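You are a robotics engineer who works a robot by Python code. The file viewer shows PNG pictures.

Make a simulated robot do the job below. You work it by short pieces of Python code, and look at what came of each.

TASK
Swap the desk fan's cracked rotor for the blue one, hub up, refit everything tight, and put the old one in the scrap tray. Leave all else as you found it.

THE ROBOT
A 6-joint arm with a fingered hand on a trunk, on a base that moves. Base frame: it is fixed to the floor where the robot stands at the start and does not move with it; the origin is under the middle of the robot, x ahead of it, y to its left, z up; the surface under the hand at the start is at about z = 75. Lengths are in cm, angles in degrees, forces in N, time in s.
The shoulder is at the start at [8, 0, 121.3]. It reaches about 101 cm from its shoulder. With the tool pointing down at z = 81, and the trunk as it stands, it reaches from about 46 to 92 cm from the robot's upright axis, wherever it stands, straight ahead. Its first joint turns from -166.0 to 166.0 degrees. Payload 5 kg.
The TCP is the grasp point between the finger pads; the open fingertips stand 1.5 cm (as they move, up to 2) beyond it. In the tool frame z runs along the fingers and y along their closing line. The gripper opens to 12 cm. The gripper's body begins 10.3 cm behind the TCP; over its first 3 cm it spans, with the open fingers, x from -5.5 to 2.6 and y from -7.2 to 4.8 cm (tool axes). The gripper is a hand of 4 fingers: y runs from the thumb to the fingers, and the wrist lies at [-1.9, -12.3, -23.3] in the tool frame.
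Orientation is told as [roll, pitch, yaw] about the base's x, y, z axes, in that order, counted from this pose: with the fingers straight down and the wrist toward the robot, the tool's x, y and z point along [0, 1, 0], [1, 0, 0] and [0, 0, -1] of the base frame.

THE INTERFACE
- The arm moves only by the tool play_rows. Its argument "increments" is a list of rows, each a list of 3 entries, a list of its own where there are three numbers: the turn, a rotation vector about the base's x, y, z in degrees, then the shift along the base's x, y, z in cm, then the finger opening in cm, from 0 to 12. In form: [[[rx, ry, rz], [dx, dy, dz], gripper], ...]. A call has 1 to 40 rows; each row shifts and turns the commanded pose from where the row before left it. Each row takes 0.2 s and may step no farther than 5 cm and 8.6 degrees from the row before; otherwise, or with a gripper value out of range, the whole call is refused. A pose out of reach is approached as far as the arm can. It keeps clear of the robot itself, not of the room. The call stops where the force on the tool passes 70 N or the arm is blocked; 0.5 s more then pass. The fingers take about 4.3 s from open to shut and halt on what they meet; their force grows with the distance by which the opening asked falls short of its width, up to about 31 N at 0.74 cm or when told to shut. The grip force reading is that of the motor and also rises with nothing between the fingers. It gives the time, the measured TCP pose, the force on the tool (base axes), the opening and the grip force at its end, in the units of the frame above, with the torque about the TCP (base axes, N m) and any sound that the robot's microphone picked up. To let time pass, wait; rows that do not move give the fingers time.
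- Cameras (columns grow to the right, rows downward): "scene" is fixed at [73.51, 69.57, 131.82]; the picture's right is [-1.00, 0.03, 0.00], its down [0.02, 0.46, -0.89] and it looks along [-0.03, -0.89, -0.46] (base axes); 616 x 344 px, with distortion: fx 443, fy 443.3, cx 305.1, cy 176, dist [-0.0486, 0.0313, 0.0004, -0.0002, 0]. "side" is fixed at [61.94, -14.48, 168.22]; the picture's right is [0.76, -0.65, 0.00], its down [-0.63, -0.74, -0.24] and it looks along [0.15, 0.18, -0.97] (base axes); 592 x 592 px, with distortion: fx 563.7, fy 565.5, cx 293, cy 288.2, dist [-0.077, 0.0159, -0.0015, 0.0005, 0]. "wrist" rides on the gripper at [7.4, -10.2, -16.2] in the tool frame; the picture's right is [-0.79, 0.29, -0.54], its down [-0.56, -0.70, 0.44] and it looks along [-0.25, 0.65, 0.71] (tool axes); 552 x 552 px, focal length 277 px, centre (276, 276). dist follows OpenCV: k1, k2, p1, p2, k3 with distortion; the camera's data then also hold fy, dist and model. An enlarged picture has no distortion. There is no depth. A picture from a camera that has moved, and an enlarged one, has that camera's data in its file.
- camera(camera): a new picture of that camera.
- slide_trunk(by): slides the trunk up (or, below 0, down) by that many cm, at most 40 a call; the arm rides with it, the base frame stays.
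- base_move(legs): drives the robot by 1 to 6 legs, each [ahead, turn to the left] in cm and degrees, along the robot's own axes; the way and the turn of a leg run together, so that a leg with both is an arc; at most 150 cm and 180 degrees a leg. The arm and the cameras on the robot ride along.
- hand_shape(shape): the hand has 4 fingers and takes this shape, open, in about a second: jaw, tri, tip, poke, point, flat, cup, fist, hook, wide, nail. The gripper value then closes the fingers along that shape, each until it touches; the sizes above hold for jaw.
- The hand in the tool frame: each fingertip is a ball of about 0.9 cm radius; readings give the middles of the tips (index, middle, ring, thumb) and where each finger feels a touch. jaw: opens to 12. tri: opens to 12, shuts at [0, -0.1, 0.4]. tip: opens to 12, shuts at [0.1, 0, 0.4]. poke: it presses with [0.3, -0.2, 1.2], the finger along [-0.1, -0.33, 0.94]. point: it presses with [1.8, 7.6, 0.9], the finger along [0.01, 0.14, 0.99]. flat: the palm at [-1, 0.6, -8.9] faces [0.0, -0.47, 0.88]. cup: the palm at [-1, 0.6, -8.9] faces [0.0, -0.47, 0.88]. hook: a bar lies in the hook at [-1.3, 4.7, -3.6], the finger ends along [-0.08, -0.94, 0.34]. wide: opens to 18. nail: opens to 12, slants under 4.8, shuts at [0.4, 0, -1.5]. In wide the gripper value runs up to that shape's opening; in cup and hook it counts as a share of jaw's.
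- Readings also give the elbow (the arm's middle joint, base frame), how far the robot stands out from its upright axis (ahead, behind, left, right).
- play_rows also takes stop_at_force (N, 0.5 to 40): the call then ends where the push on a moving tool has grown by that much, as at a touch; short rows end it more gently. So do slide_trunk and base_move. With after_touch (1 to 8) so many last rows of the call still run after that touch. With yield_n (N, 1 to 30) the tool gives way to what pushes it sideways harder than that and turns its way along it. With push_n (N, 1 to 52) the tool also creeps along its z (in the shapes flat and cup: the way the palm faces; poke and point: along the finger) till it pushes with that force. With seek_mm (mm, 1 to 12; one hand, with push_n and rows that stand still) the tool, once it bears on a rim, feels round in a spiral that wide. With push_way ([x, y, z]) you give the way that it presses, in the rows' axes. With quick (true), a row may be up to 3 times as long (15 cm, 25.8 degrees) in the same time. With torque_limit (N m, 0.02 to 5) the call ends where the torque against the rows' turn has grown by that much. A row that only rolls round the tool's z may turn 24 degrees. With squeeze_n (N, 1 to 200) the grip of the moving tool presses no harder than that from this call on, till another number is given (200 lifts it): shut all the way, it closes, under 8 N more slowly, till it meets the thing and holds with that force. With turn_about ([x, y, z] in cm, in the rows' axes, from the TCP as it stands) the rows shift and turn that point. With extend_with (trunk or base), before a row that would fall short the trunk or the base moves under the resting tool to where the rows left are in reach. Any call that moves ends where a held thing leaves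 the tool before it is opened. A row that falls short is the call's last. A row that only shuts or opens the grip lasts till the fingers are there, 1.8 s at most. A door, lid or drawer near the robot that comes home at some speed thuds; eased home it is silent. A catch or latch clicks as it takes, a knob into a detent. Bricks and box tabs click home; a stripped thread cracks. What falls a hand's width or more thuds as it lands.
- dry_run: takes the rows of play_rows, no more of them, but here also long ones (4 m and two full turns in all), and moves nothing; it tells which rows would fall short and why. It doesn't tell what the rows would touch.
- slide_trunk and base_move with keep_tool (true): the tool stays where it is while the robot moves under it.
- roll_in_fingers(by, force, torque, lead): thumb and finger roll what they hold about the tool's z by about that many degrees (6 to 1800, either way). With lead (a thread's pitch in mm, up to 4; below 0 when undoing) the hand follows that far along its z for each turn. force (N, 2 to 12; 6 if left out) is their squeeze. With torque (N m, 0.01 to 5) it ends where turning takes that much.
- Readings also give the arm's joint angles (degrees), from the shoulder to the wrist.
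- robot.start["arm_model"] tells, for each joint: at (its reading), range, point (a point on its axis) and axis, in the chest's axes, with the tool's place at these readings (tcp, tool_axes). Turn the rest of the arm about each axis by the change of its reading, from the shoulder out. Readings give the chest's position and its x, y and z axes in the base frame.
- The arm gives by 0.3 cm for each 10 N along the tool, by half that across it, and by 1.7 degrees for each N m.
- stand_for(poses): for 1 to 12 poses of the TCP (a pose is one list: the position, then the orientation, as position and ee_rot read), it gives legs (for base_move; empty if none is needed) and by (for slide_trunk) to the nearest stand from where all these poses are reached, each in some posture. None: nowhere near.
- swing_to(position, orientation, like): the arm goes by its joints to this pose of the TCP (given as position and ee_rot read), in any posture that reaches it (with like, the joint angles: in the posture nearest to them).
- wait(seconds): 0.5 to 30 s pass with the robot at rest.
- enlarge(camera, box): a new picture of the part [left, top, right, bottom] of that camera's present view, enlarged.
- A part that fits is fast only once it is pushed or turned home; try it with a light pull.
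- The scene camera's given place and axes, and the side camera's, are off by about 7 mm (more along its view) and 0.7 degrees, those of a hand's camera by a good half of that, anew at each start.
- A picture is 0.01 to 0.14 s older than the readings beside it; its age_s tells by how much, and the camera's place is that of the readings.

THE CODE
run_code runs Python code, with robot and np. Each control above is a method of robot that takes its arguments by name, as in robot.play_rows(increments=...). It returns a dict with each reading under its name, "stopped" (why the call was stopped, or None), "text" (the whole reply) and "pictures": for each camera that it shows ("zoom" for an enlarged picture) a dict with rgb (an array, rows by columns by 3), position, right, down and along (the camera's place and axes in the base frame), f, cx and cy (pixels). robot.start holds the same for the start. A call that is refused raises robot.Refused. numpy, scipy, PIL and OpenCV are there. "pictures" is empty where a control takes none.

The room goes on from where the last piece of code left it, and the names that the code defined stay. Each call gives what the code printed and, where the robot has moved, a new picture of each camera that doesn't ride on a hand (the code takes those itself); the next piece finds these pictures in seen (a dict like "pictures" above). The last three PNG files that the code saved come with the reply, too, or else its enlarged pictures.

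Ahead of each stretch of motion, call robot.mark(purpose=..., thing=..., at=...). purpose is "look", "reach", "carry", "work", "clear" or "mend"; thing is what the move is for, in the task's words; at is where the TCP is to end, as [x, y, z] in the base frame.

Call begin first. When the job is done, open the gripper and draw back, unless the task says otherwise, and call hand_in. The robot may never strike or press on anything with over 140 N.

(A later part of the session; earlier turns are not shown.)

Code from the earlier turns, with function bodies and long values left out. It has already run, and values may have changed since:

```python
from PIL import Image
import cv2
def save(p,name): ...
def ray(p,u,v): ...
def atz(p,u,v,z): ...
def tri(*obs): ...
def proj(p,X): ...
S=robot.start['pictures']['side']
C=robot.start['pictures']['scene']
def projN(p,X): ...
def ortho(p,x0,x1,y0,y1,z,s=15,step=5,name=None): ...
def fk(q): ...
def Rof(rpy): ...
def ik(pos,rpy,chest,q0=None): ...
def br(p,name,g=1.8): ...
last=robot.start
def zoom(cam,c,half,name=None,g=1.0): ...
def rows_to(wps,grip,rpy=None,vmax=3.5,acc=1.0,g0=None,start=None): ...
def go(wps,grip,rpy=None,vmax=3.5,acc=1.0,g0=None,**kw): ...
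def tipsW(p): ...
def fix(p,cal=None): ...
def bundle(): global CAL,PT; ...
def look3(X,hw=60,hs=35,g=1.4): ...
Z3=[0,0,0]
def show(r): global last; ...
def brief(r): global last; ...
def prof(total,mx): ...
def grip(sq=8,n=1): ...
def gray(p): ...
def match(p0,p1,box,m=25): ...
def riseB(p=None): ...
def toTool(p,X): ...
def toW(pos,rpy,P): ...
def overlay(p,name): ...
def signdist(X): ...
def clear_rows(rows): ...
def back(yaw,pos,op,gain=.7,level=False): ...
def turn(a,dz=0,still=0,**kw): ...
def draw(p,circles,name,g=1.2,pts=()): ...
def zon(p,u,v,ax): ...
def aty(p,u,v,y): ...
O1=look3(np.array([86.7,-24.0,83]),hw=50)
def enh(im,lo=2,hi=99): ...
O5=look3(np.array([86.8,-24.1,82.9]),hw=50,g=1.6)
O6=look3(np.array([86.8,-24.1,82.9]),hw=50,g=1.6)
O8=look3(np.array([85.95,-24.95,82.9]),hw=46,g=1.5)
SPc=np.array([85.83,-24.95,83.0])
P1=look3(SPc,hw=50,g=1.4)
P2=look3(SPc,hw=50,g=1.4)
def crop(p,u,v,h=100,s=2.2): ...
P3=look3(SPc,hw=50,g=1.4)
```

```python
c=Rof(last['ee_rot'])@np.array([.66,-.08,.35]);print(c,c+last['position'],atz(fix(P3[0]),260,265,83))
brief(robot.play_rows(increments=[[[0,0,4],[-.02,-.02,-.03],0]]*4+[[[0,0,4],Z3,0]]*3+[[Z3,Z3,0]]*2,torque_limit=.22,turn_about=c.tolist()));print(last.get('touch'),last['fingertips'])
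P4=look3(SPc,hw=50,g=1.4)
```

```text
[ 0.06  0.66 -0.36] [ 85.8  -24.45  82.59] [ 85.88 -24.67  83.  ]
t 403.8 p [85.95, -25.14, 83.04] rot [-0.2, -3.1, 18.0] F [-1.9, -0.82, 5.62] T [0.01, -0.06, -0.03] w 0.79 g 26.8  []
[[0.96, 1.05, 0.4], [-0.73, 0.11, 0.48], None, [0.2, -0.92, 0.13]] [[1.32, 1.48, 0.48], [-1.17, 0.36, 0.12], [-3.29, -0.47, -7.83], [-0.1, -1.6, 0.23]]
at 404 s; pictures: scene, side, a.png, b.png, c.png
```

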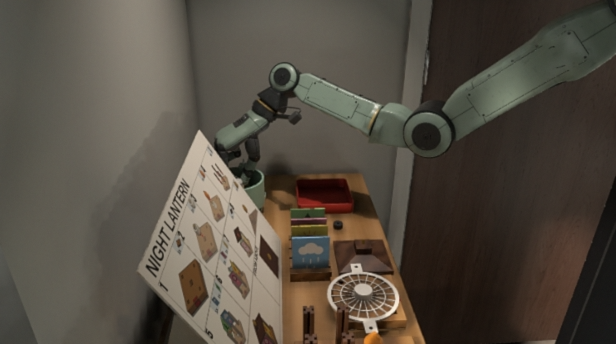

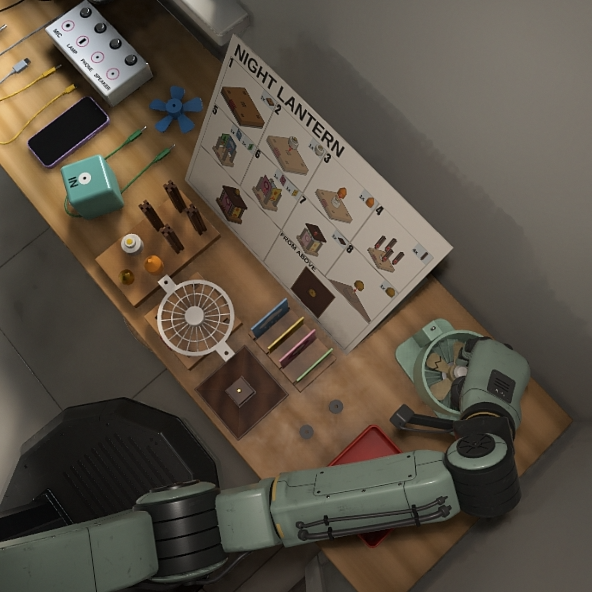

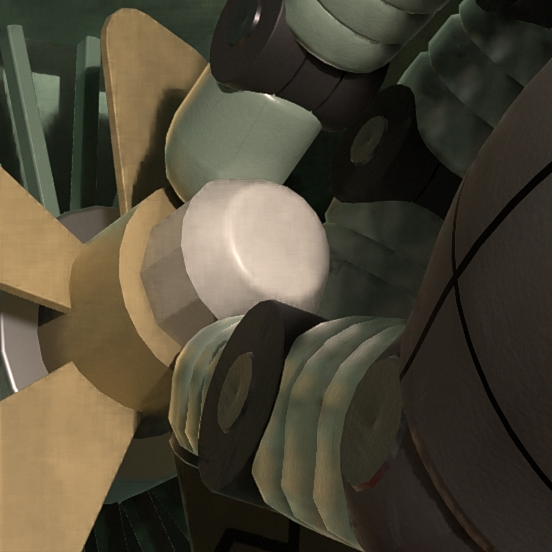

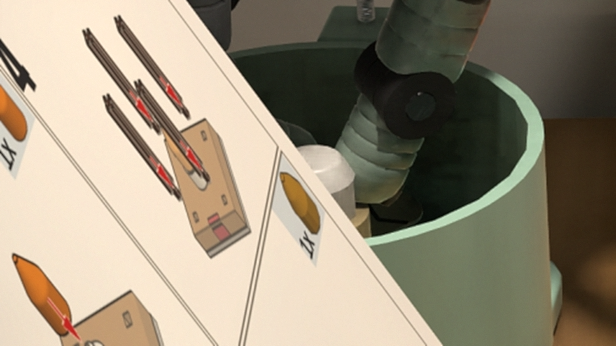

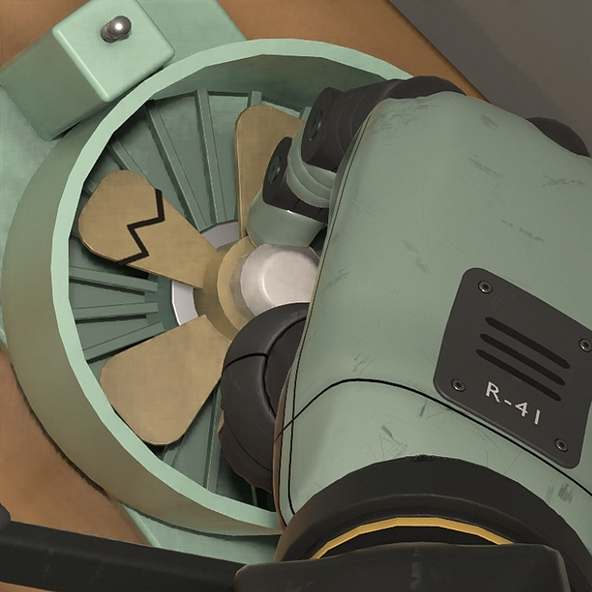

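```python
q=fix(P3[2]);sA=atz(q,122,24,85.45);sB=atz(q,512,538,85.45);AX=(sA+sB)/2;print(sA,sB,AX)
c=Rof(last['ee_rot'])@np.array([.55,0,.35])
brief(robot.play_rows(increments=[[[0,0,7.5],[0,0,.1],0]]*3,turn_about=c.tolist()))
brief(robot.play_rows(increments=[[Z3,Z3,3.4]]))
brief(robot.play_rows(increments=rows_to([[AX[0],AX[1],83.25]],3.4,[0,0,-44],vmax=1,acc=.6)))
grip(8);print(last.get('touch'),last['fingertips'])
turn(85,.02);print(last.get('touch'),last['fingertips'])
P5=look3(SPc,hw=50,g=1.4)
```

```text
[ 86.66 -16.87  85.45] [ 84.96 -32.5   85.45] [ 85.81 -24.69  85.45]
t 404.9 p [86.17, -24.92, 82.98] rot [-0.3, -2.8, 40.7] F [-0.6, -0.9, 1.6] T [0.0, -0.06, -0.06] w 0.79 g 27.5  []
t 406.5 p [86.22, -24.78, 82.87] rot [-0.1, -2.7, 40.6] F [0.1, -1.03, 1.09] T [0.0, 0.0, -0.02] w 3.5 g 0.1  []
t 409.5 p [85.83, -24.78, 83.09] rot [0.2, -0.4, -44.2] F [-0.7, -0.4, 0.1] T [-0.01, 0.04, -0.02] w 3.53 g 0.1  []
t 411.6 p [85.83, -24.81, 83.11] rot [0.0, -0.5, -44.0] F [0.14, -0.56, 0.15] T [-0.05, 0.03, -0.02] w 1.24 g 5.6  []
[[0.72, 0.73, 0.3], [-0.66, 0.68, 1.17], None, [0.01, -1.4, 0.38]] [[1.11, 1.26, 0.5], [-1.23, 1.14, 0.48], [-3.28, -0.8, -6.99], [0.05, -2.25, 0.39]]
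t 414.3 p [85.91, -24.61, 83.03] rot [-0.1, -0.5, 41.1] F [2.8, 1.5, 0.6] T [-0.07, -0.06, -0.01] w 1.23 g 8.3  []
[[0.87, 0.78, 0.3], [-0.67, 0.68, 1.43], None, [0.29, -1.38, 0.42]] [[1.17, 1.44, 0.46], [-1.22, 0.99, 0.53], [-3.27, -0.55, -7.71], [0.09, -2.12, 0.43]]
at 414 s; pictures: scene, side, a.png, b.png, c.png
```

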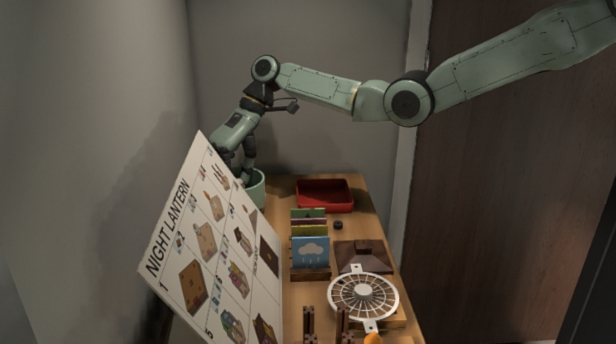

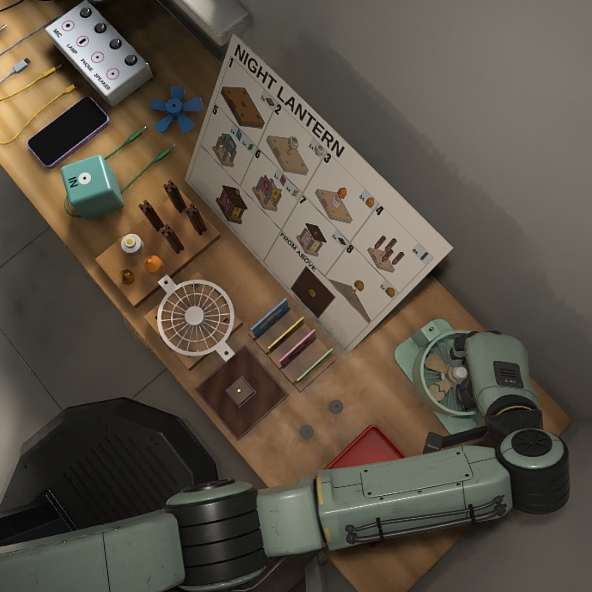

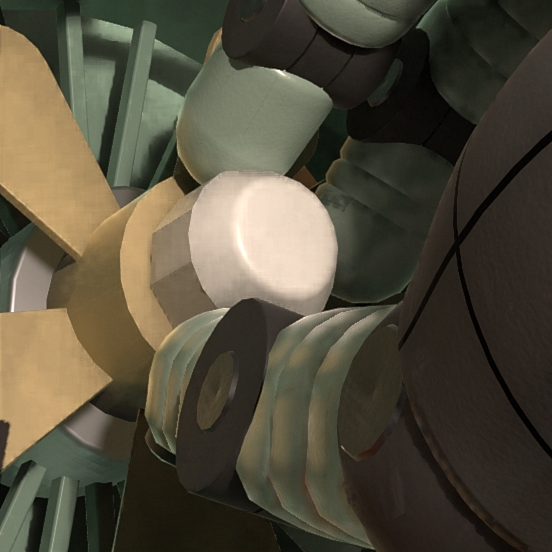

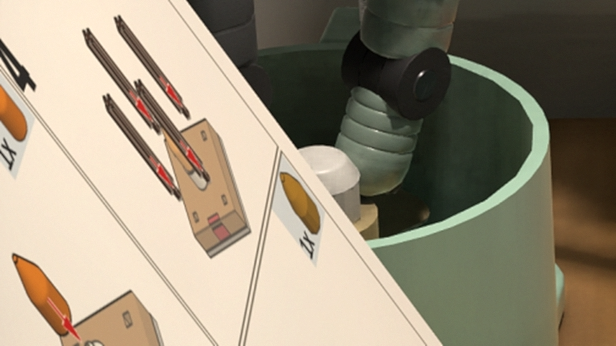

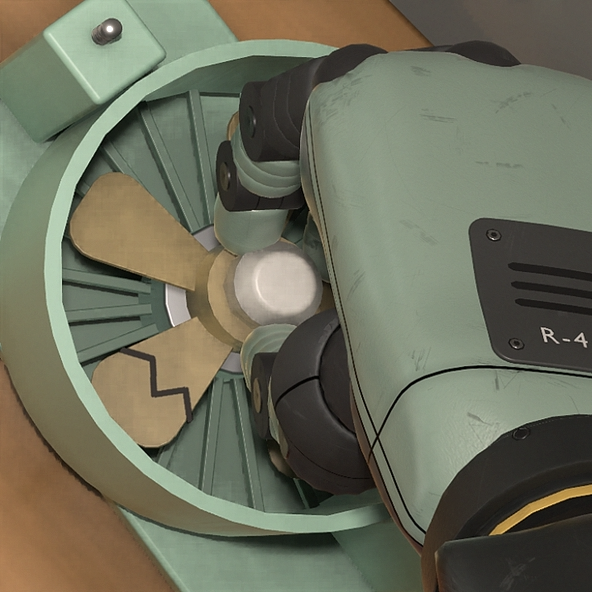

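```python
SS=proj(fix(S),SPc);SC=proj(fix(C),SPc)
def spin_pos():
    a=zoom('side',SS,50);b=zoom('scene',SC,35)
    m=match(P5[2],a,(245,255,315,318));h=match(P5[1],b,(315,138,362,175),m=18);g=match(P5[1],b,(440,170,550,240),m=18)
    rise=-(h[1]-g[1])/34.5
    return atz(fix(a),284+m[0],283+m[1],83.73+rise),rise,(m[2],h[2],g[2])
print(spin_pos())
def centre_tool():
    T=last.get('touch');ft=np.array(last['fingertips'])
    P=np.array([ft[i,:2] for i in (0,1,3) if T and T[i] is not None])
    if len(P)<3: return P.mean(0) if len(P)==2 else np.zeros(2)
    A=2*(P[1:]-P[0]);b=(P[1:]**2).sum(1)-(P[0]**2).sum();return np.linalg.solve(A,b)
for k in range(6):
    c,h,_=spin_pos();print(c,round(h,2),np.round(_,2))
    back(-45,[c[0]-.03,c[1]+.05,83.3+.024*k],3.5,gain=.9)
    if last['stopped']: break
    grip(8);ct=centre_tool();print('centre',ct,last.get('touch'))
    if np.linalg.norm(ct)>.6: break
    turn(86,.02,turn_about=(Rof(last['ee_rot'])@np.r_[ct*.7,0]).tolist())
    if last['stopped']: break
print(spin_pos())
P6=look3(SPc,hw=50,g=1.4)
```

```text
(array([ 85.61, -24.54,  83.73]), np.float64(0.00035605425743953043), (np.float64(0.9989018440246582), np.float64(0.9997131824493408), np.float64(0.9996048808097839)))
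[ 85.61 -24.54  83.73] 0.0 [1. 1. 1.]
t 417.3 p [85.53, -24.84, 83.48] rot [0.3, -0.6, -45.4] F [0.2, -0.6, -0.6] T [0.03, 0.0, -0.01] w 3.51 g 0.1  []
t 419.2 p [85.58, -24.85, 83.52] rot [0.1, -0.6, -45.3] F [0.04, -0.47, 0.35] T [-0.04, 0.01, -0.02] w 1.28 g 6.3  []
centre [ 0.18 -0.27] [[0.79, 0.72, 0.69], [-0.61, 0.47, 0.57], None, [0.02, -1.33, 0.59]]
t 422.0 p [86.0, -24.7, 83.64] rot [0.0, -0.7, 40.9] F [4.8, -0.3, 1.3] T [0.0, -0.04, -0.03] w 1.31 g 7.7  []
[ 85.6  -24.54  83.76] 0.03 [0.98 0.97 1.  ]
t 426.0 p [85.34, -24.4, 83.25] rot [0.4, -0.2, -45.3] F [0.2, 0.5, -0.2] T [0.0, 0.02, 0.01] w 3.76 g 0.2  []
t 427.9 p [85.4, -24.39, 83.2] rot [0.2, -0.5, -45.1] F [0.4, -0.73, 0.43] T [-0.11, -0.01, 0.0] w 1.64 g 8.0  []
centre [0.04 0.19] [[0.8, 1.2, 0.24], [-0.59, 1.25, 1.45], None, [0.23, -1.01, 0.31]]
t 430.7 p [85.57, -24.53, 83.25] rot [0.3, -0.2, 41.2] F [1.8, -2.0, -0.6] T [0.01, -0.08, -0.03] w 1.74 g 7.9  []
[ 85.45 -24.41  83.78] 0.05 [0.94 0.98 1.  ]
t 433.6 p [85.15, -24.3, 83.27] rot [0.3, -0.1, -45.4] F [0.5, -0.6, -0.6] T [-0.01, 0.03, 0.0] w 3.62 g 0.1  []
t 435.5 p [85.11, -24.49, 83.16] rot [0.2, -0.2, -45.4] F [0.03, -0.95, 0.22] T [-0.07, 0.03, 0.0] w 1.53 g 8.3  []
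centre [0.19 0.16] [[0.98, 1.13, 0.38], [-0.64, 1.09, 1.3], None, [0.24, -1.05, 0.1]]
t 438.2 p [85.73, -24.63, 83.19] rot [0.0, -0.2, 40.9] F [4.3, -1.8, 0.7] T [0.0, -0.04, -0.04] w 1.46 g 8.1  []
[ 85.45 -24.24  83.81] 0.08 [0.98 0.99 1.  ]
t 442.2 p [85.15, -24.1, 83.55] rot [0.3, -0.3, -45.3] F [0.2, -0.2, 0.2] T [-0.04, 0.0, 0.0] w 3.47 g 0.1  []
t 443.9 p [85.16, -24.07, 83.43] rot [0.3, -0.4, -45.1] F [1.09, -0.63, 0.08] T [0.01, -0.03, 0.01] w 1.41 g 8.4  []
centre [0.04 0.21] [[0.72, 1.15, 0.55], [-0.75, 1.02, 0.49], None, [0.14, -0.88, 0.41]]
t 446.7 p [85.4, -24.41, 83.49] rot [0.0, -0.1, 41.1] F [3.0, -1.3, 1.2] T [0.0, -0.02, -0.03] w 1.43 g 8.1  []
[ 85.34 -24.22  83.82] 0.09 [0.92 0.99 1.  ]
t 450.7 p [85.16, -24.13, 83.42] rot [0.5, -0.2, -45.4] F [0.2, -0.3, 0.2] T [0.01, 0.04, 0.02] w 3.47 g 0.1  []
t 452.4 p [85.2, -24.14, 83.4] rot [0.4, -0.2, -45.4] F [0.66, -0.72, 0.16] T [0.02, -0.04, -0.01] w 1.05 g 6.8  []
centre [0.2  0.17] [[0.77, 1.16, 0.66], [-0.6, 0.86, 0.26], None, [0.1, -1.05, 0.22]]
t 455.2 p [85.4, -24.37, 83.34] rot [0.3, -0.4, 41.1] F [1.7, -2.1, -0.1] T [-0.03, 0.0, -0.03] w 1.31 g 7.8  []
[ 85.31 -24.07  83.85] 0.12 [0.98 0.99 1.  ]
t 458.3 p [85.22, -24.01, 83.47] rot [0.4, 0.0, -45.6] F [0.4, 0.1, 0.3] T [0.02, 0.0, -0.01] w 3.43 g 0.1  []
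t 460.0 p [85.48, -23.97, 83.45] rot [0.3, 0.2, -45.5] F [0.35, -0.29, -0.17] T [-0.01, 0.03, -0.03] w 1.24 g 6.0  []
centre [ 0.07 -0.01] [[0.7, 1.0, 0.43], [-0.79, 0.94, 0.3], None, [0.01, -1.06, 0.38]]
t 462.9 p [85.49, -24.01, 83.42] rot [0.3, -0.1, 40.7] F [0.9, -0.7, -0.8] T [-0.04, 0.01, -0.02] w 1.22 g 6.2  []
(array([ 85.24, -24.03,  83.88]), np.float64(0.15224102225856503), (np.float64(0.9146907329559326), np.float64(0.9731243252754211), np.float64(0.9976034164428711)))
at 463 s; pictures: scene, side, a.png, b.png, c.png
```

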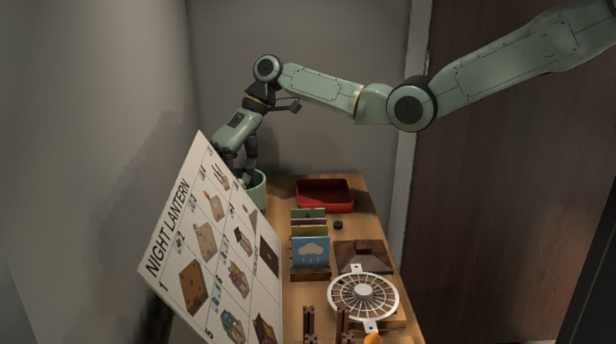

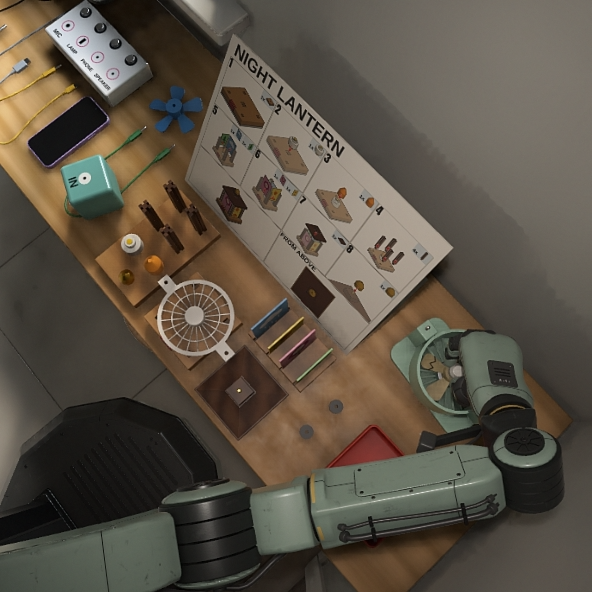

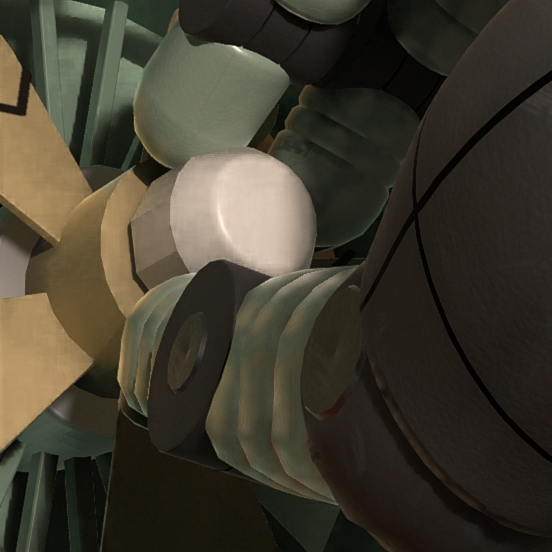

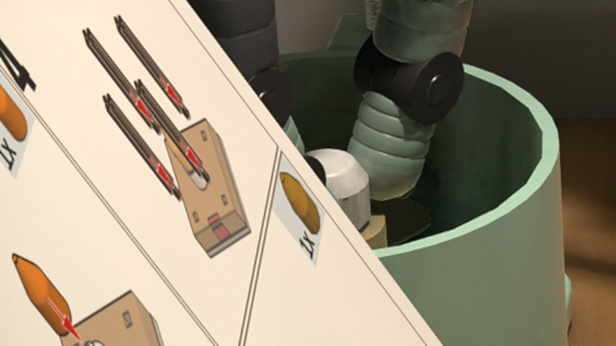

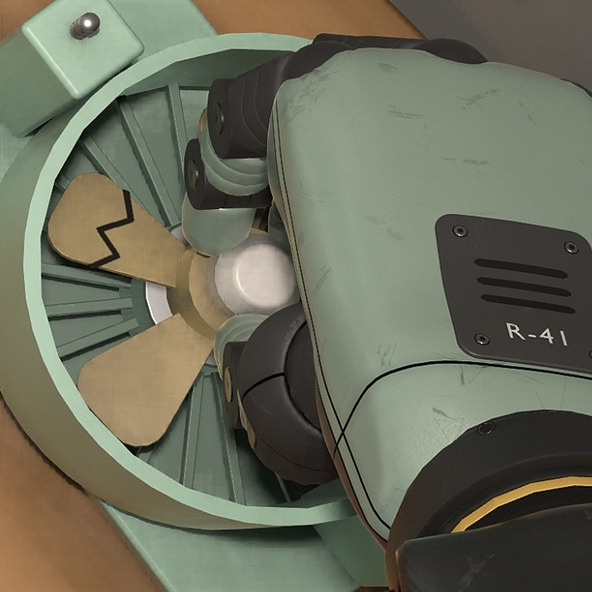

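```python
def spin_pos():
    a=zoom('side',SS,50);b=zoom('scene',SC,35)
    m=match(P5[2],a,(245,255,315,318),m=45);h=match(P5[1],b,(315,138,362,175),m=25);g=match(P5[1],b,(440,170,550,240),m=25)
    rise=-(h[1]-g[1])/34.5
    return atz(fix(a),284+m[0],283+m[1],83.73+rise),rise,(m[2],h[2],g[2])
hp=0.12
for k in range(6):
    c,h,_=spin_pos();print(c,round(h,2),np.round(_,2))
    if k>0 and h<hp+.005: print('no rise');break
    hp=h
    back(-45,[c[0]+.15,c[1]-.03,83.35+.024*k],3.5,gain=.9)
    if last['stopped']: break
    grip(8);ct=centre_tool();print('centre',ct,last.get('touch'))
    if np.linalg.norm(ct)>.6: break
    turn(86,.3 if k>=4 else .02,still=3 if k>=4 else 0,turn_about=(Rof(last['ee_rot'])@np.r_[ct*.5,0]).tolist())
    if last['stopped']: break
    if k>=4 and spin_pos()[1]>h+.07: print('free');break
print(spin_pos())
P7=look3(SPc,hw=50,g=1.4)
```

```text
[ 85.24 -24.03  83.88] 0.15 [0.91 0.97 1.  ]
t 466.0 p [85.44, -23.98, 83.48] rot [0.3, -0.2, -45.0] F [0.4, 0.0, -0.7] T [0.01, 0.0, 0.0] w 3.44 g 0.0  []
t 467.7 p [85.11, -23.81, 83.21] rot [0.3, -0.1, -45.0] F [0.09, 0.32, 0.03] T [-0.03, 0.01, -0.01] w 1.29 g 5.6  []
centre [-0.11  0.07] [[0.67, 1.07, 0.35], [-0.55, 1.12, 0.39], None, [-0.03, -1.06, 0.19]]
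t 470.4 p [85.2, -24.04, 83.26] rot [-0.2, -0.2, 41.3] F [0.8, -1.9, -0.7] T [0.0, 0.01, -0.01] w 1.34 g 8.1  []
[ 85.13 -23.97  83.91] 0.18 [0.85 0.97 1.  ]
t 473.5 p [85.26, -23.96, 83.46] rot [0.2, 0.0, -45.3] F [0.3, 0.5, 0.6] T [-0.02, -0.02, 0.0] w 3.35 g 0.0  []
t 475.2 p [85.29, -23.97, 83.39] rot [0.2, -0.1, -45.3] F [0.08, -0.23, 0.03] T [0.01, -0.03, 0.0] w 1.47 g 6.1  []
centre [0.03 0.05] [[0.86, 0.94, 0.4], [-0.45, 1.03, 0.32], None, [0.05, -1.11, 0.26]]
t 478.1 p [85.32, -24.0, 83.34] rot [0.4, 0.0, 40.8] F [3.5, -0.1, -0.5] T [0.0, 0.02, -0.03] w 1.25 g 8.6  []
[ 85.23 -24.03  83.92] 0.19 [0.91 0.93 1.  ]
t 481.1 p [85.3, -24.17, 83.42] rot [0.8, -0.2, -45.2] F [-0.4, 0.2, 1.0] T [0.0, 0.0, -0.02] w 3.67 g 0.0  []
t 483.2 p [85.32, -24.18, 83.39] rot [0.5, -0.1, -45.0] F [0.21, -0.37, -0.06] T [-0.01, -0.01, 0.01] w 1.31 g 5.2  []
centre [ 0.13 -0.19] [[0.82, 0.86, 0.24], [-0.58, 0.75, 0.29], None, [-0.07, -1.16, 0.31]]
t 486.0 p [85.46, -23.9, 83.36] rot [0.2, -0.4, 41.4] F [3.2, -0.8, 0.1] T [-0.02, -0.02, 0.0] w 1.22 g 8.2  []
[ 85.28 -24.04  83.95] 0.22 [0.96 0.99 1.  ]
t 489.0 p [85.27, -24.16, 83.37] rot [0.4, -0.3, -45.7] F [-0.7, -0.2, -0.5] T [0.0, -0.03, 0.02] w 3.53 g 0.1  []
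t 491.1 p [85.4, -24.11, 83.32] rot [0.3, -0.3, -45.5] F [0.5, -0.2, -0.04] T [-0.02, -0.02, -0.01] w 1.38 g 5.8  []
centre [-0.04 -0.2 ] [[0.68, 0.76, 0.42], [-0.6, 0.76, 0.29], None, [-0.04, -1.25, 0.22]]
t 493.9 p [85.59, -24.02, 83.22] rot [0.1, -0.1, 40.7] F [2.2, -2.4, 0.1] T [0.02, -0.02, -0.01] w 1.31 g 8.2  []
[ 85.28 -24.03  83.97] 0.24 [0.94 0.99 1.  ]
t 496.9 p [85.4, -23.99, 83.58] rot [0.3, -0.2, -45.4] F [0.1, -0.1, 0.0] T [0.01, -0.04, -0.01] w 3.6 g 0.2  []
t 498.6 p [85.39, -23.97, 83.53] rot [0.1, 0.0, -45.3] F [0.24, -0.39, 0.02] T [0.02, -0.02, 0.0] w 1.49 g 6.5  []
centre [0.06 0.02] [[0.78, 0.87, 0.41], [-0.68, 0.99, 0.37], None, [0.01, -1.1, 0.44]]
t 501.8 p [85.15, -23.93, 83.93] rot [0.4, -0.4, 40.7] F [0.73, -0.34, -0.51] T [-0.02, -0.08, 0.03] w 1.5 g 5.4  []
free
(array([ 85.18, -24.03,  84.25]), np.float64(0.5233375598555026), (np.float64(0.9519021511077881), np.float64(0.9717294573783875), np.float64(0.9966083765029907)))
at 502 s; pictures: scene, side, a.png, b.png, c.png
```

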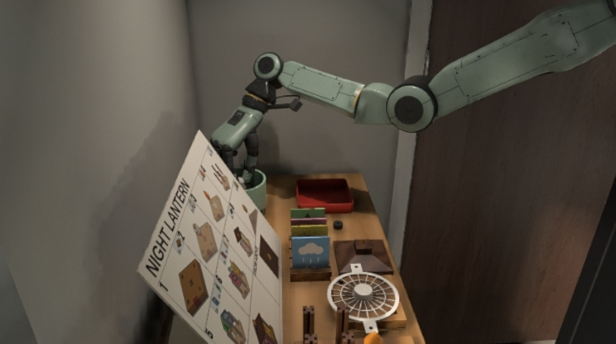

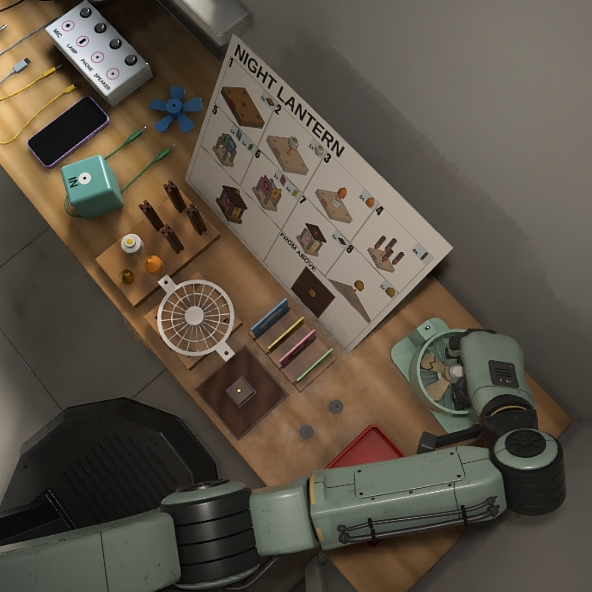

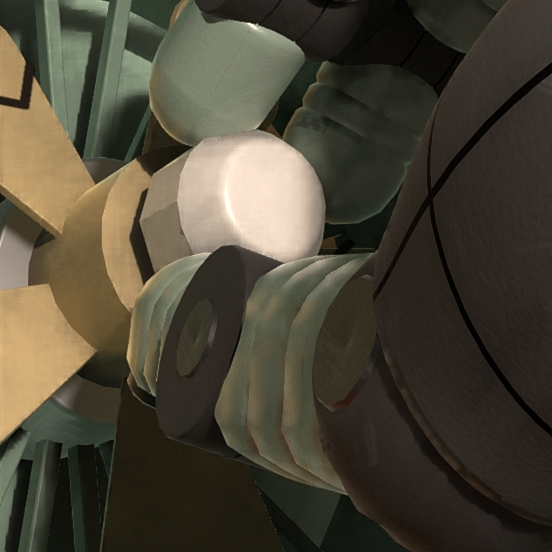

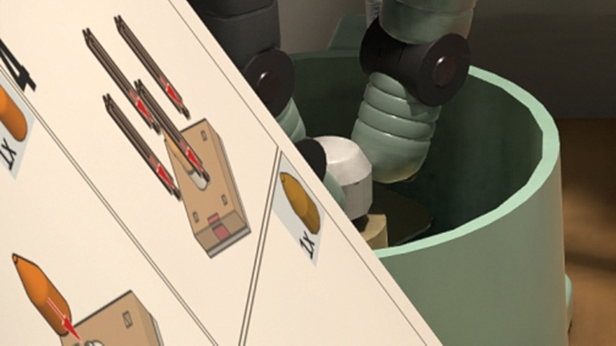

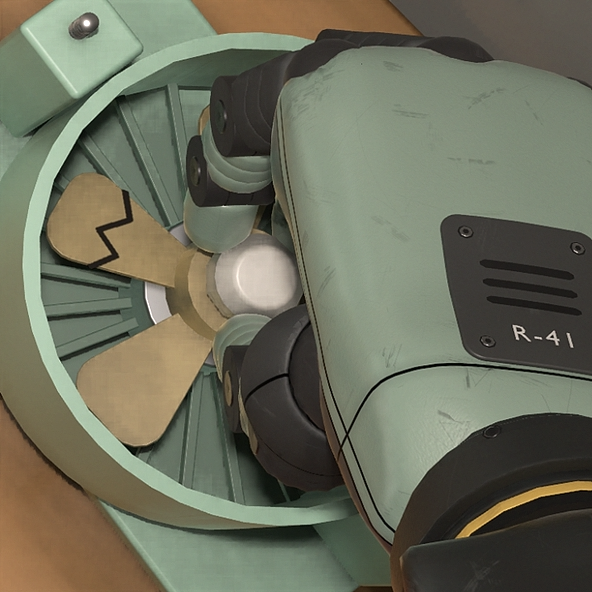

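```python
robot.mark(purpose='carry',thing="spinner cap of the fan's rotor",at=[74.3,-16,76.5])
brief(robot.play_rows(increments=[[Z3,[0,0,.25],0]]*4+[[Z3,[0,0,.5],0]]*5,stop_at_force=4));print(last.get('touch'))
P8=look3(np.array([85.2,-24,85]),hw=60,g=1.4)
if not last['stopped']:
    R_=rows_to([[82,-22,87.8],[75.5,-16.8,85.5],[74.3,-16,81],[74.3,-16,77.4]],0,[0,0,18],vmax=3);print(clear_rows(R_))
    brief(robot.play_rows(increments=R_))
    brief(robot.play_rows(increments=[[Z3,[0,0,-.2],0]]*2+[[Z3,[0,0,-.1],0]]*10,stop_at_force=3));print(last.get('touch'))
    PARKS=np.array(last['position'])
    w=robot.camera(camera='wrist')['pictures']['wrist'];w['cam']='wrist'
    P9=zoom('wrist',proj(fix(w),[74.3,-16,76.3]),50,'a.png',1.6)
```

```text
t 504.0 p [85.14, -23.94, 87.28] rot [0.0, -0.1, 40.7] F [-0.1, -0.4, 0.5] T [-0.02, -0.02, -0.02] w 1.52 g 7.6  []
[[0.69, 0.77, 0.34], [-0.76, 0.87, 0.3], None, [-0.05, -1.1, 0.4]]
[7.65 6.48 4.94 3.81 3.26 2.64 1.79 1.47 1.44]
t 506.3 p [74.44, -16.02, 77.62] rot [0.6, 0.2, 18.3] F [-0.4, -0.3, 0.1] T [-0.04, -0.01, -0.01] w 1.53 g 8.0  []
t 509.0 p [74.6, -16.03, 76.4] rot [0.2, 0.1, 18.3] F [-0.4, -1.0, 0.2] T [-0.01, 0.02, -0.03] w 1.45 g 6.6 STOP stopped in row 11: the force on the tool changed by as much as was ask []
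[[0.7, 0.96, 0.4], [-0.68, 0.96, 0.45], None, [0.06, -1.1, 0.38]]
at 509 s; pictures: scene, side, b.png, c.png, a.png
```

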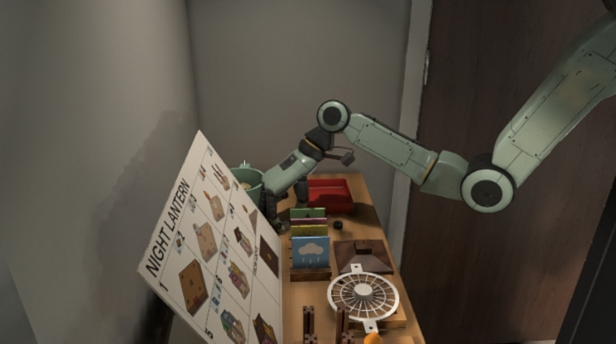

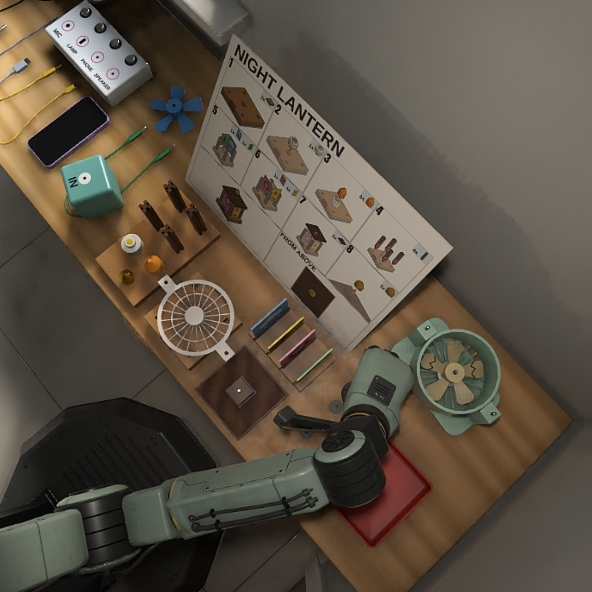

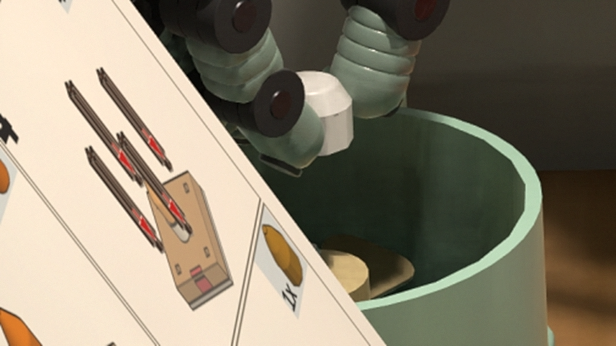

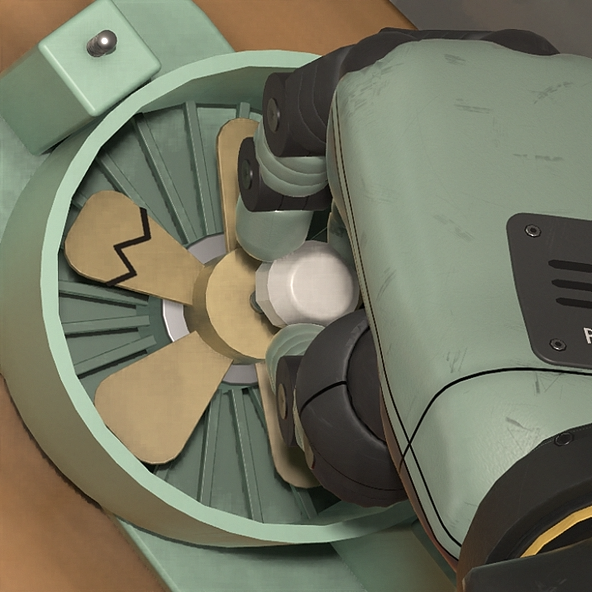

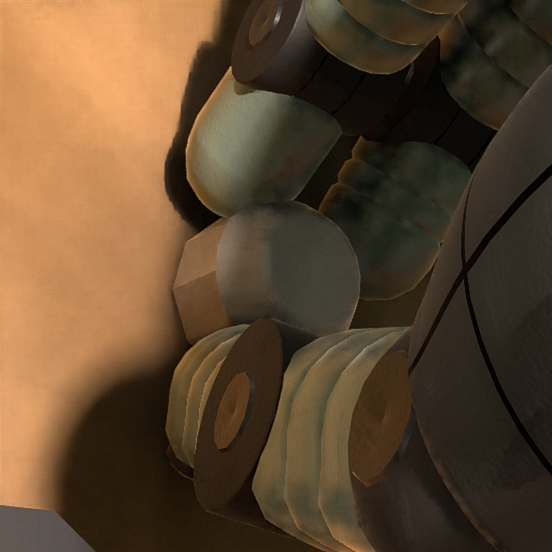

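```python
robot.mark(purpose='clear',thing="spinner cap of the fan's rotor",at=[74.5,-16,80])
brief(robot.play_rows(increments=[[Z3,Z3,3.5]]))
def wz(X,h,name=None,g=1.5):
    w=robot.camera(camera='wrist')['pictures']['wrist'];w['cam']='wrist'
    return zoom('wrist',proj(fix(w),X),h,name,g)
Q1=wz([74.3,-16,76.3],50,'a.png',1.6)
F9=zoom('side',(458,372),58,'b.png',1.3)
F10=zoom('side',(455,371),22,'c.png',1.3)
```

```text
t 510.7 p [74.59, -16.03, 76.39] rot [0.2, 0.1, 18.3] F [-0.47, -0.07, 0.99] T [-0.01, 0.03, -0.02] w 3.93 g 8.2  []
at 511 s; pictures: scene, side, a.png, b.png, c.png
```

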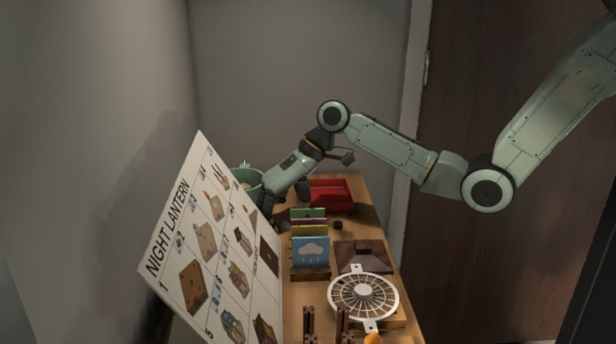

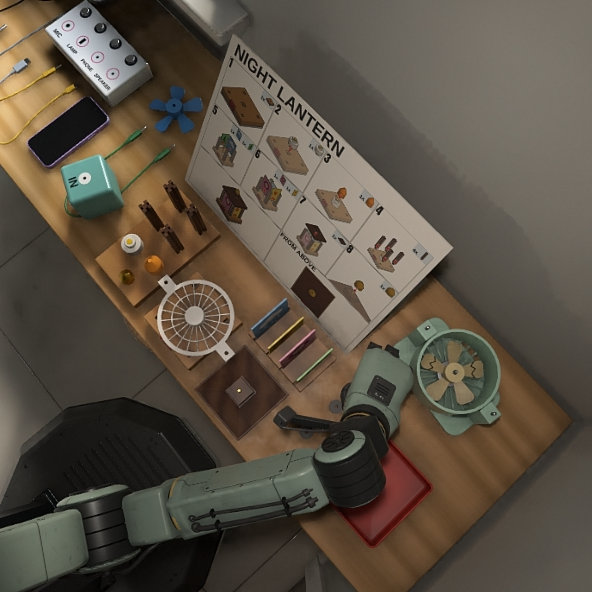

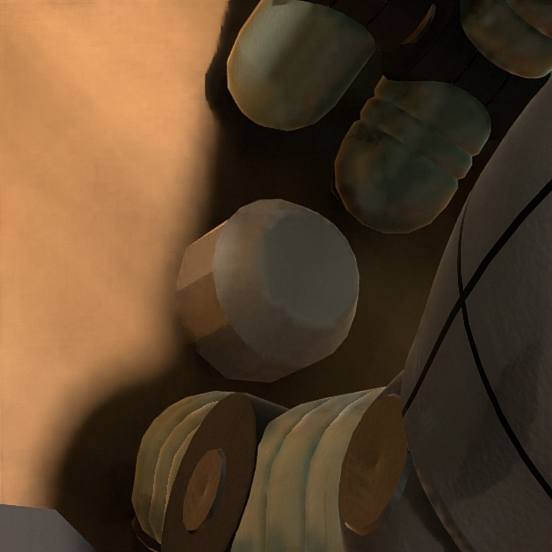

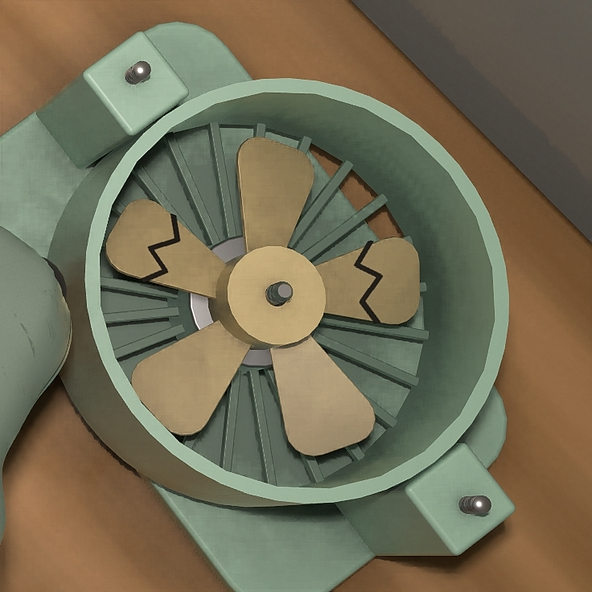

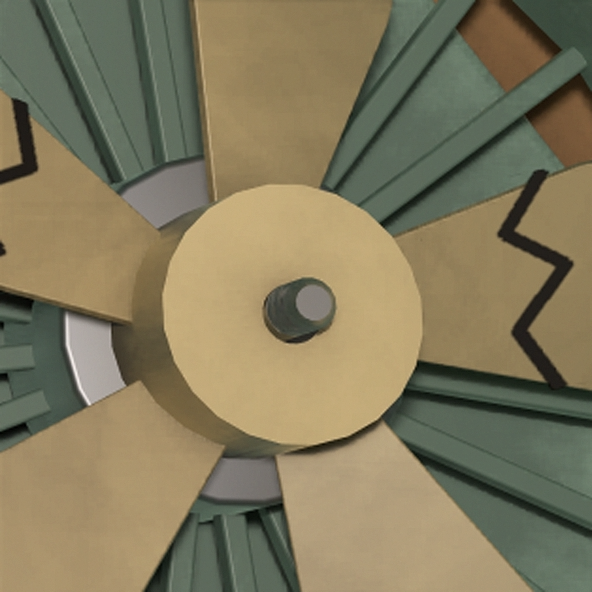

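```python
q=fix(F9);sA=atz(q,142,70,85.45);sB=atz(q,482,505,85.45);AX=(sA+sB)/2;print(sA,sB,AX,np.degrees(np.arctan2(*(sA-sB)[[1,0]]))-90)
print('hub',atz(fix(F10),293,314,81.8),'shaft',zon(fix(F10),313,302,AX))
SP_park=atz(fix(Q1),286,274,76.2);print(SP_park)
robot.mark(purpose='reach',thing='cracked rotor',at=[AX[0],AX[1],81.85])
R_=rows_to([[74.6,-16.2,80.5],[77,-18.5,86.3],[83,-23,87.5],[AX[0],AX[1],85],[AX[0],AX[1],83.6]],3.7,[0,-1,10],vmax=3);print(clear_rows(R_))
brief(robot.play_rows(increments=R_))
Q2=look3(np.r_[AX[:2],82],hw=70)
```

```text
[ 86.03 -16.29  85.45] [ 84.6  -31.84  85.45] [ 85.32 -24.07  85.45] -5.239522515754501
hub [ 85.35 -24.13  81.8 ] shaft [ 85.32 -24.05  82.9 ]
[ 74.53 -16.13  76.2 ]
[ 1.47  1.78  2.71  3.79  5.05  6.73  8.3   9.48 10.01 10.14]
t 511.3 p [74.33, -16.03, 78.05] rot [0.2, 0.1, 17.7] F [0.2, 1.2, 0.6] T [0.01, 0.0, -0.01] w 3.4 g 0.1 STOP stopped in row 2: the held thing left the tool; the commanded pose is  []
at 511 s; pictures: scene, side, a.png, b.png, c.png
```

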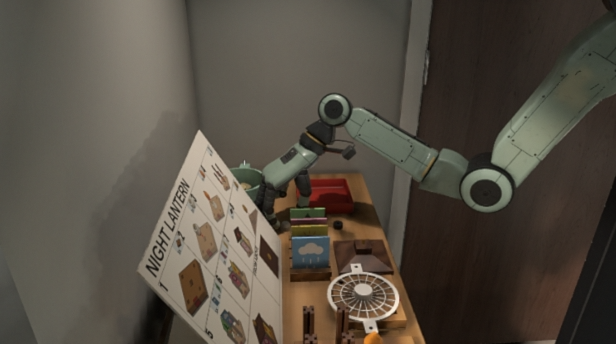

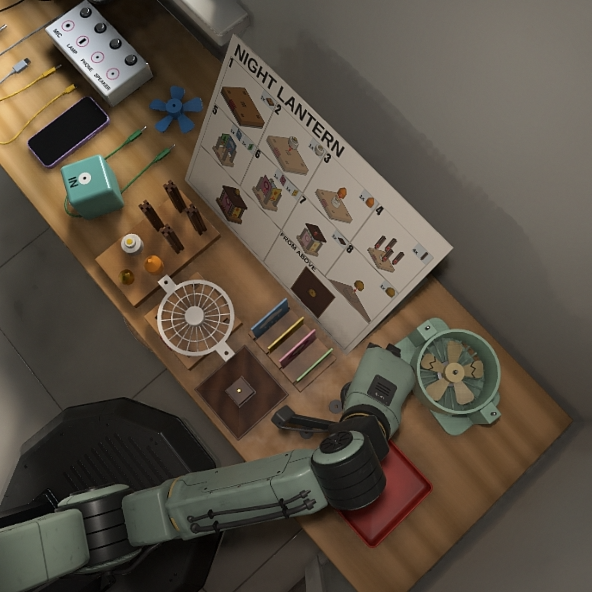

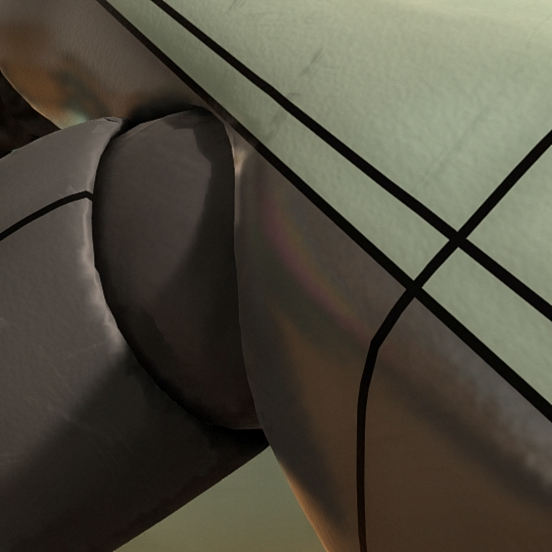

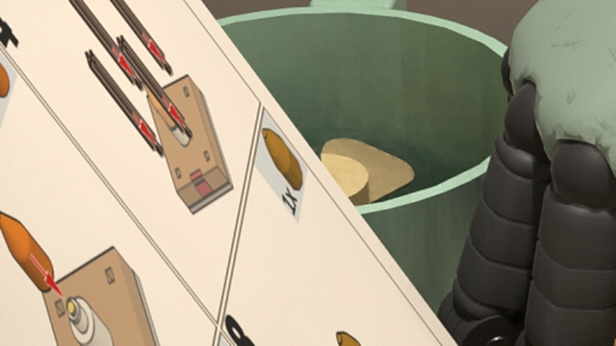

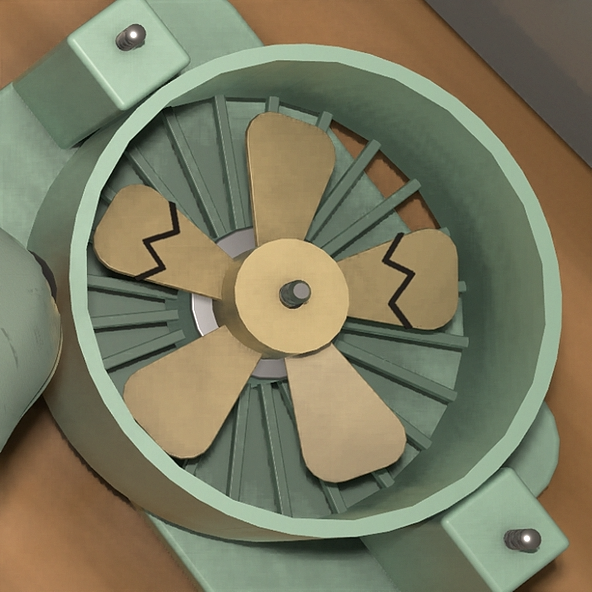

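```python
Q1b=wz([74.5,-16.1,76.3],50)
R_=rows_to([[74.6,-16.2,81],[77,-18.5,86.3],[83,-23,87.5],[AX[0],AX[1],85],[AX[0],AX[1],83.6]],3.7,[0,-1,10],vmax=3)
brief(robot.play_rows(increments=R_));print(last['fingertips'])
Q2=look3(np.r_[AX[:2],82],hw=70)
zoom('side',(350,395),50,'c.png',1.2);
```

```text
t 513.7 p [85.33, -24.06, 83.68] rot [0.3, -0.8, 10.1] F [0.2, 0.0, -0.2] T [0.02, 0.01, 0.01] w 3.4 g 0.1  []
[[1.15, 2.67, 0.5], [-1.19, 2.62, 0.49], [-3.31, -0.8, -6.61], [-0.01, -2.79, 0.43]]
at 514 s; pictures: scene, side, a.png, b.png, c.png
```

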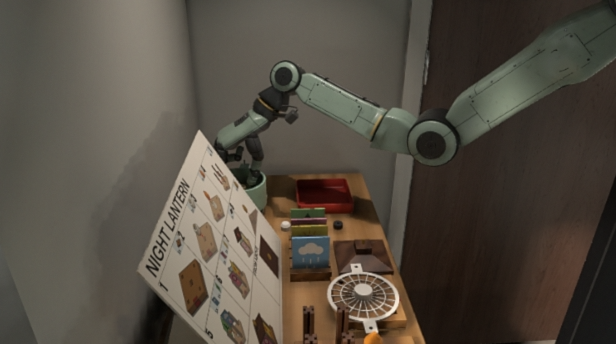

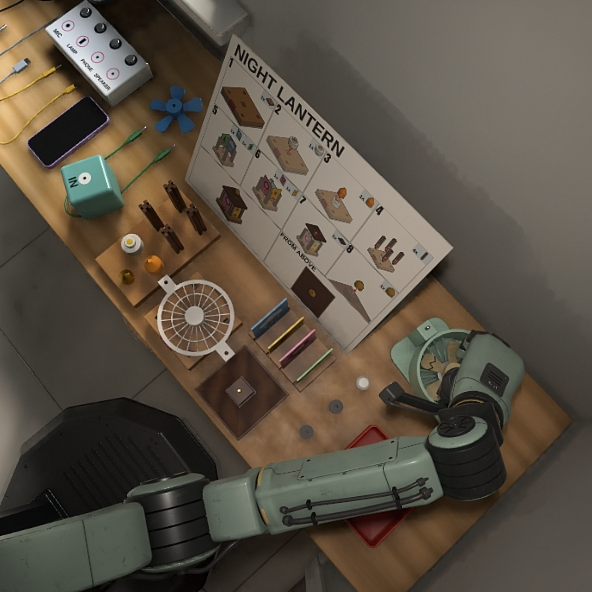

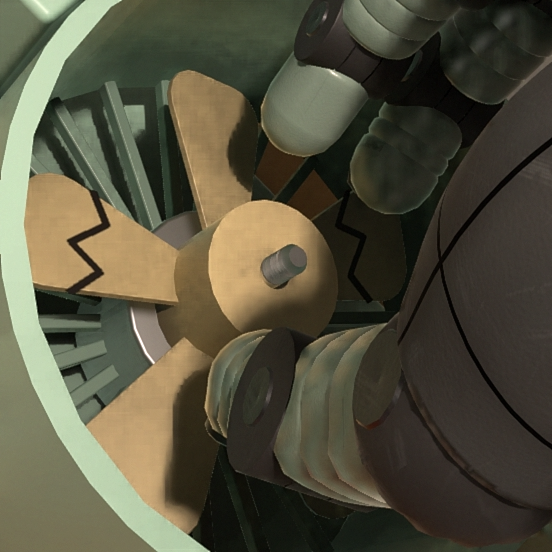

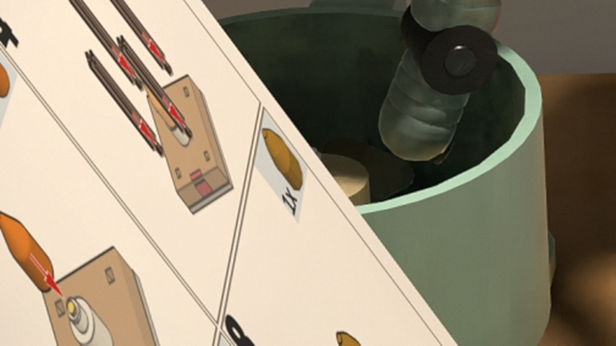

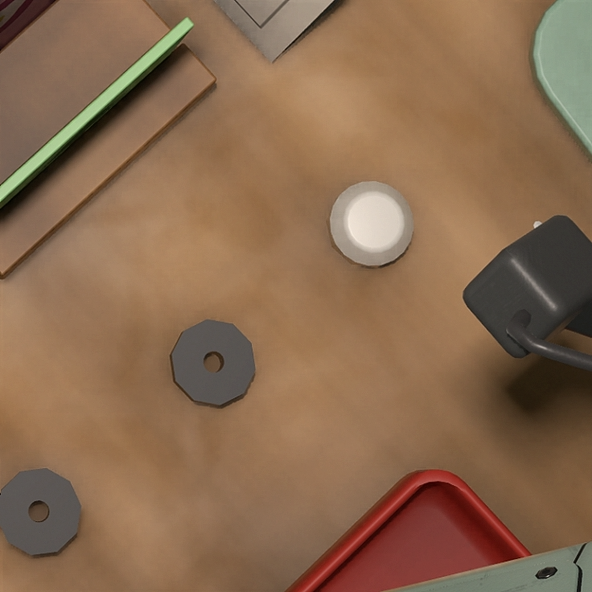

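```python
PK=zoom('side',(350,395),50);pk=fix(PK)
SP_park=atz(pk,372,223,76.2);NA_park=atz(pk,213,362,76.7);NB_park=atz(pk,39,511,76.7);print(SP_park,NA_park,NB_park)
print('shaft tip',tri((fix(Q2[0]),297,256),(fix(F10),313,302)))
brief(robot.play_rows(increments=[[Z3,[-.02,0,-.35],3.7]]*3+[[Z3,[0,0,-.19],3.7]]*4,stop_at_force=4))
if not last['stopped']:
    grip(9,2);print(last.get('touch'),centre_tool())
    ROT_GRIP=np.array(last['position'])
    Q3=look3(np.r_[AX[:2],82],hw=70)
    robot.mark(purpose='carry',thing='cracked rotor',at=[65,-28.5,78])
    brief(robot.play_rows(increments=[[Z3,[0,0,.2],0]]*3+[[Z3,[0,0,.45],0]]*8,stop_at_force=5));print(last.get('touch'))
Q4=look3(np.r_[AX[:2],85],hw=90)
```

```text
[ 74.44 -16.19  76.2 ] [ 68.59 -16.1   76.7 ] [ 62.44 -15.97  76.7 ]
shaft tip (array([ 85.31, -23.98,  83.05]), [0.06265413755545449, 0.0626541375554394])
t 516.0 p [85.14, -24.07, 82.0] rot [0.2, -0.9, 10.1] F [0.4, 0.4, 1.6] T [0.0, 0.03, -0.03] w 3.47 g 0.0 STOP stopped in row 7: the force on the tool changed by as much as was aske []
at 516 s; pictures: scene, side, a.png, b.png, c.png
```

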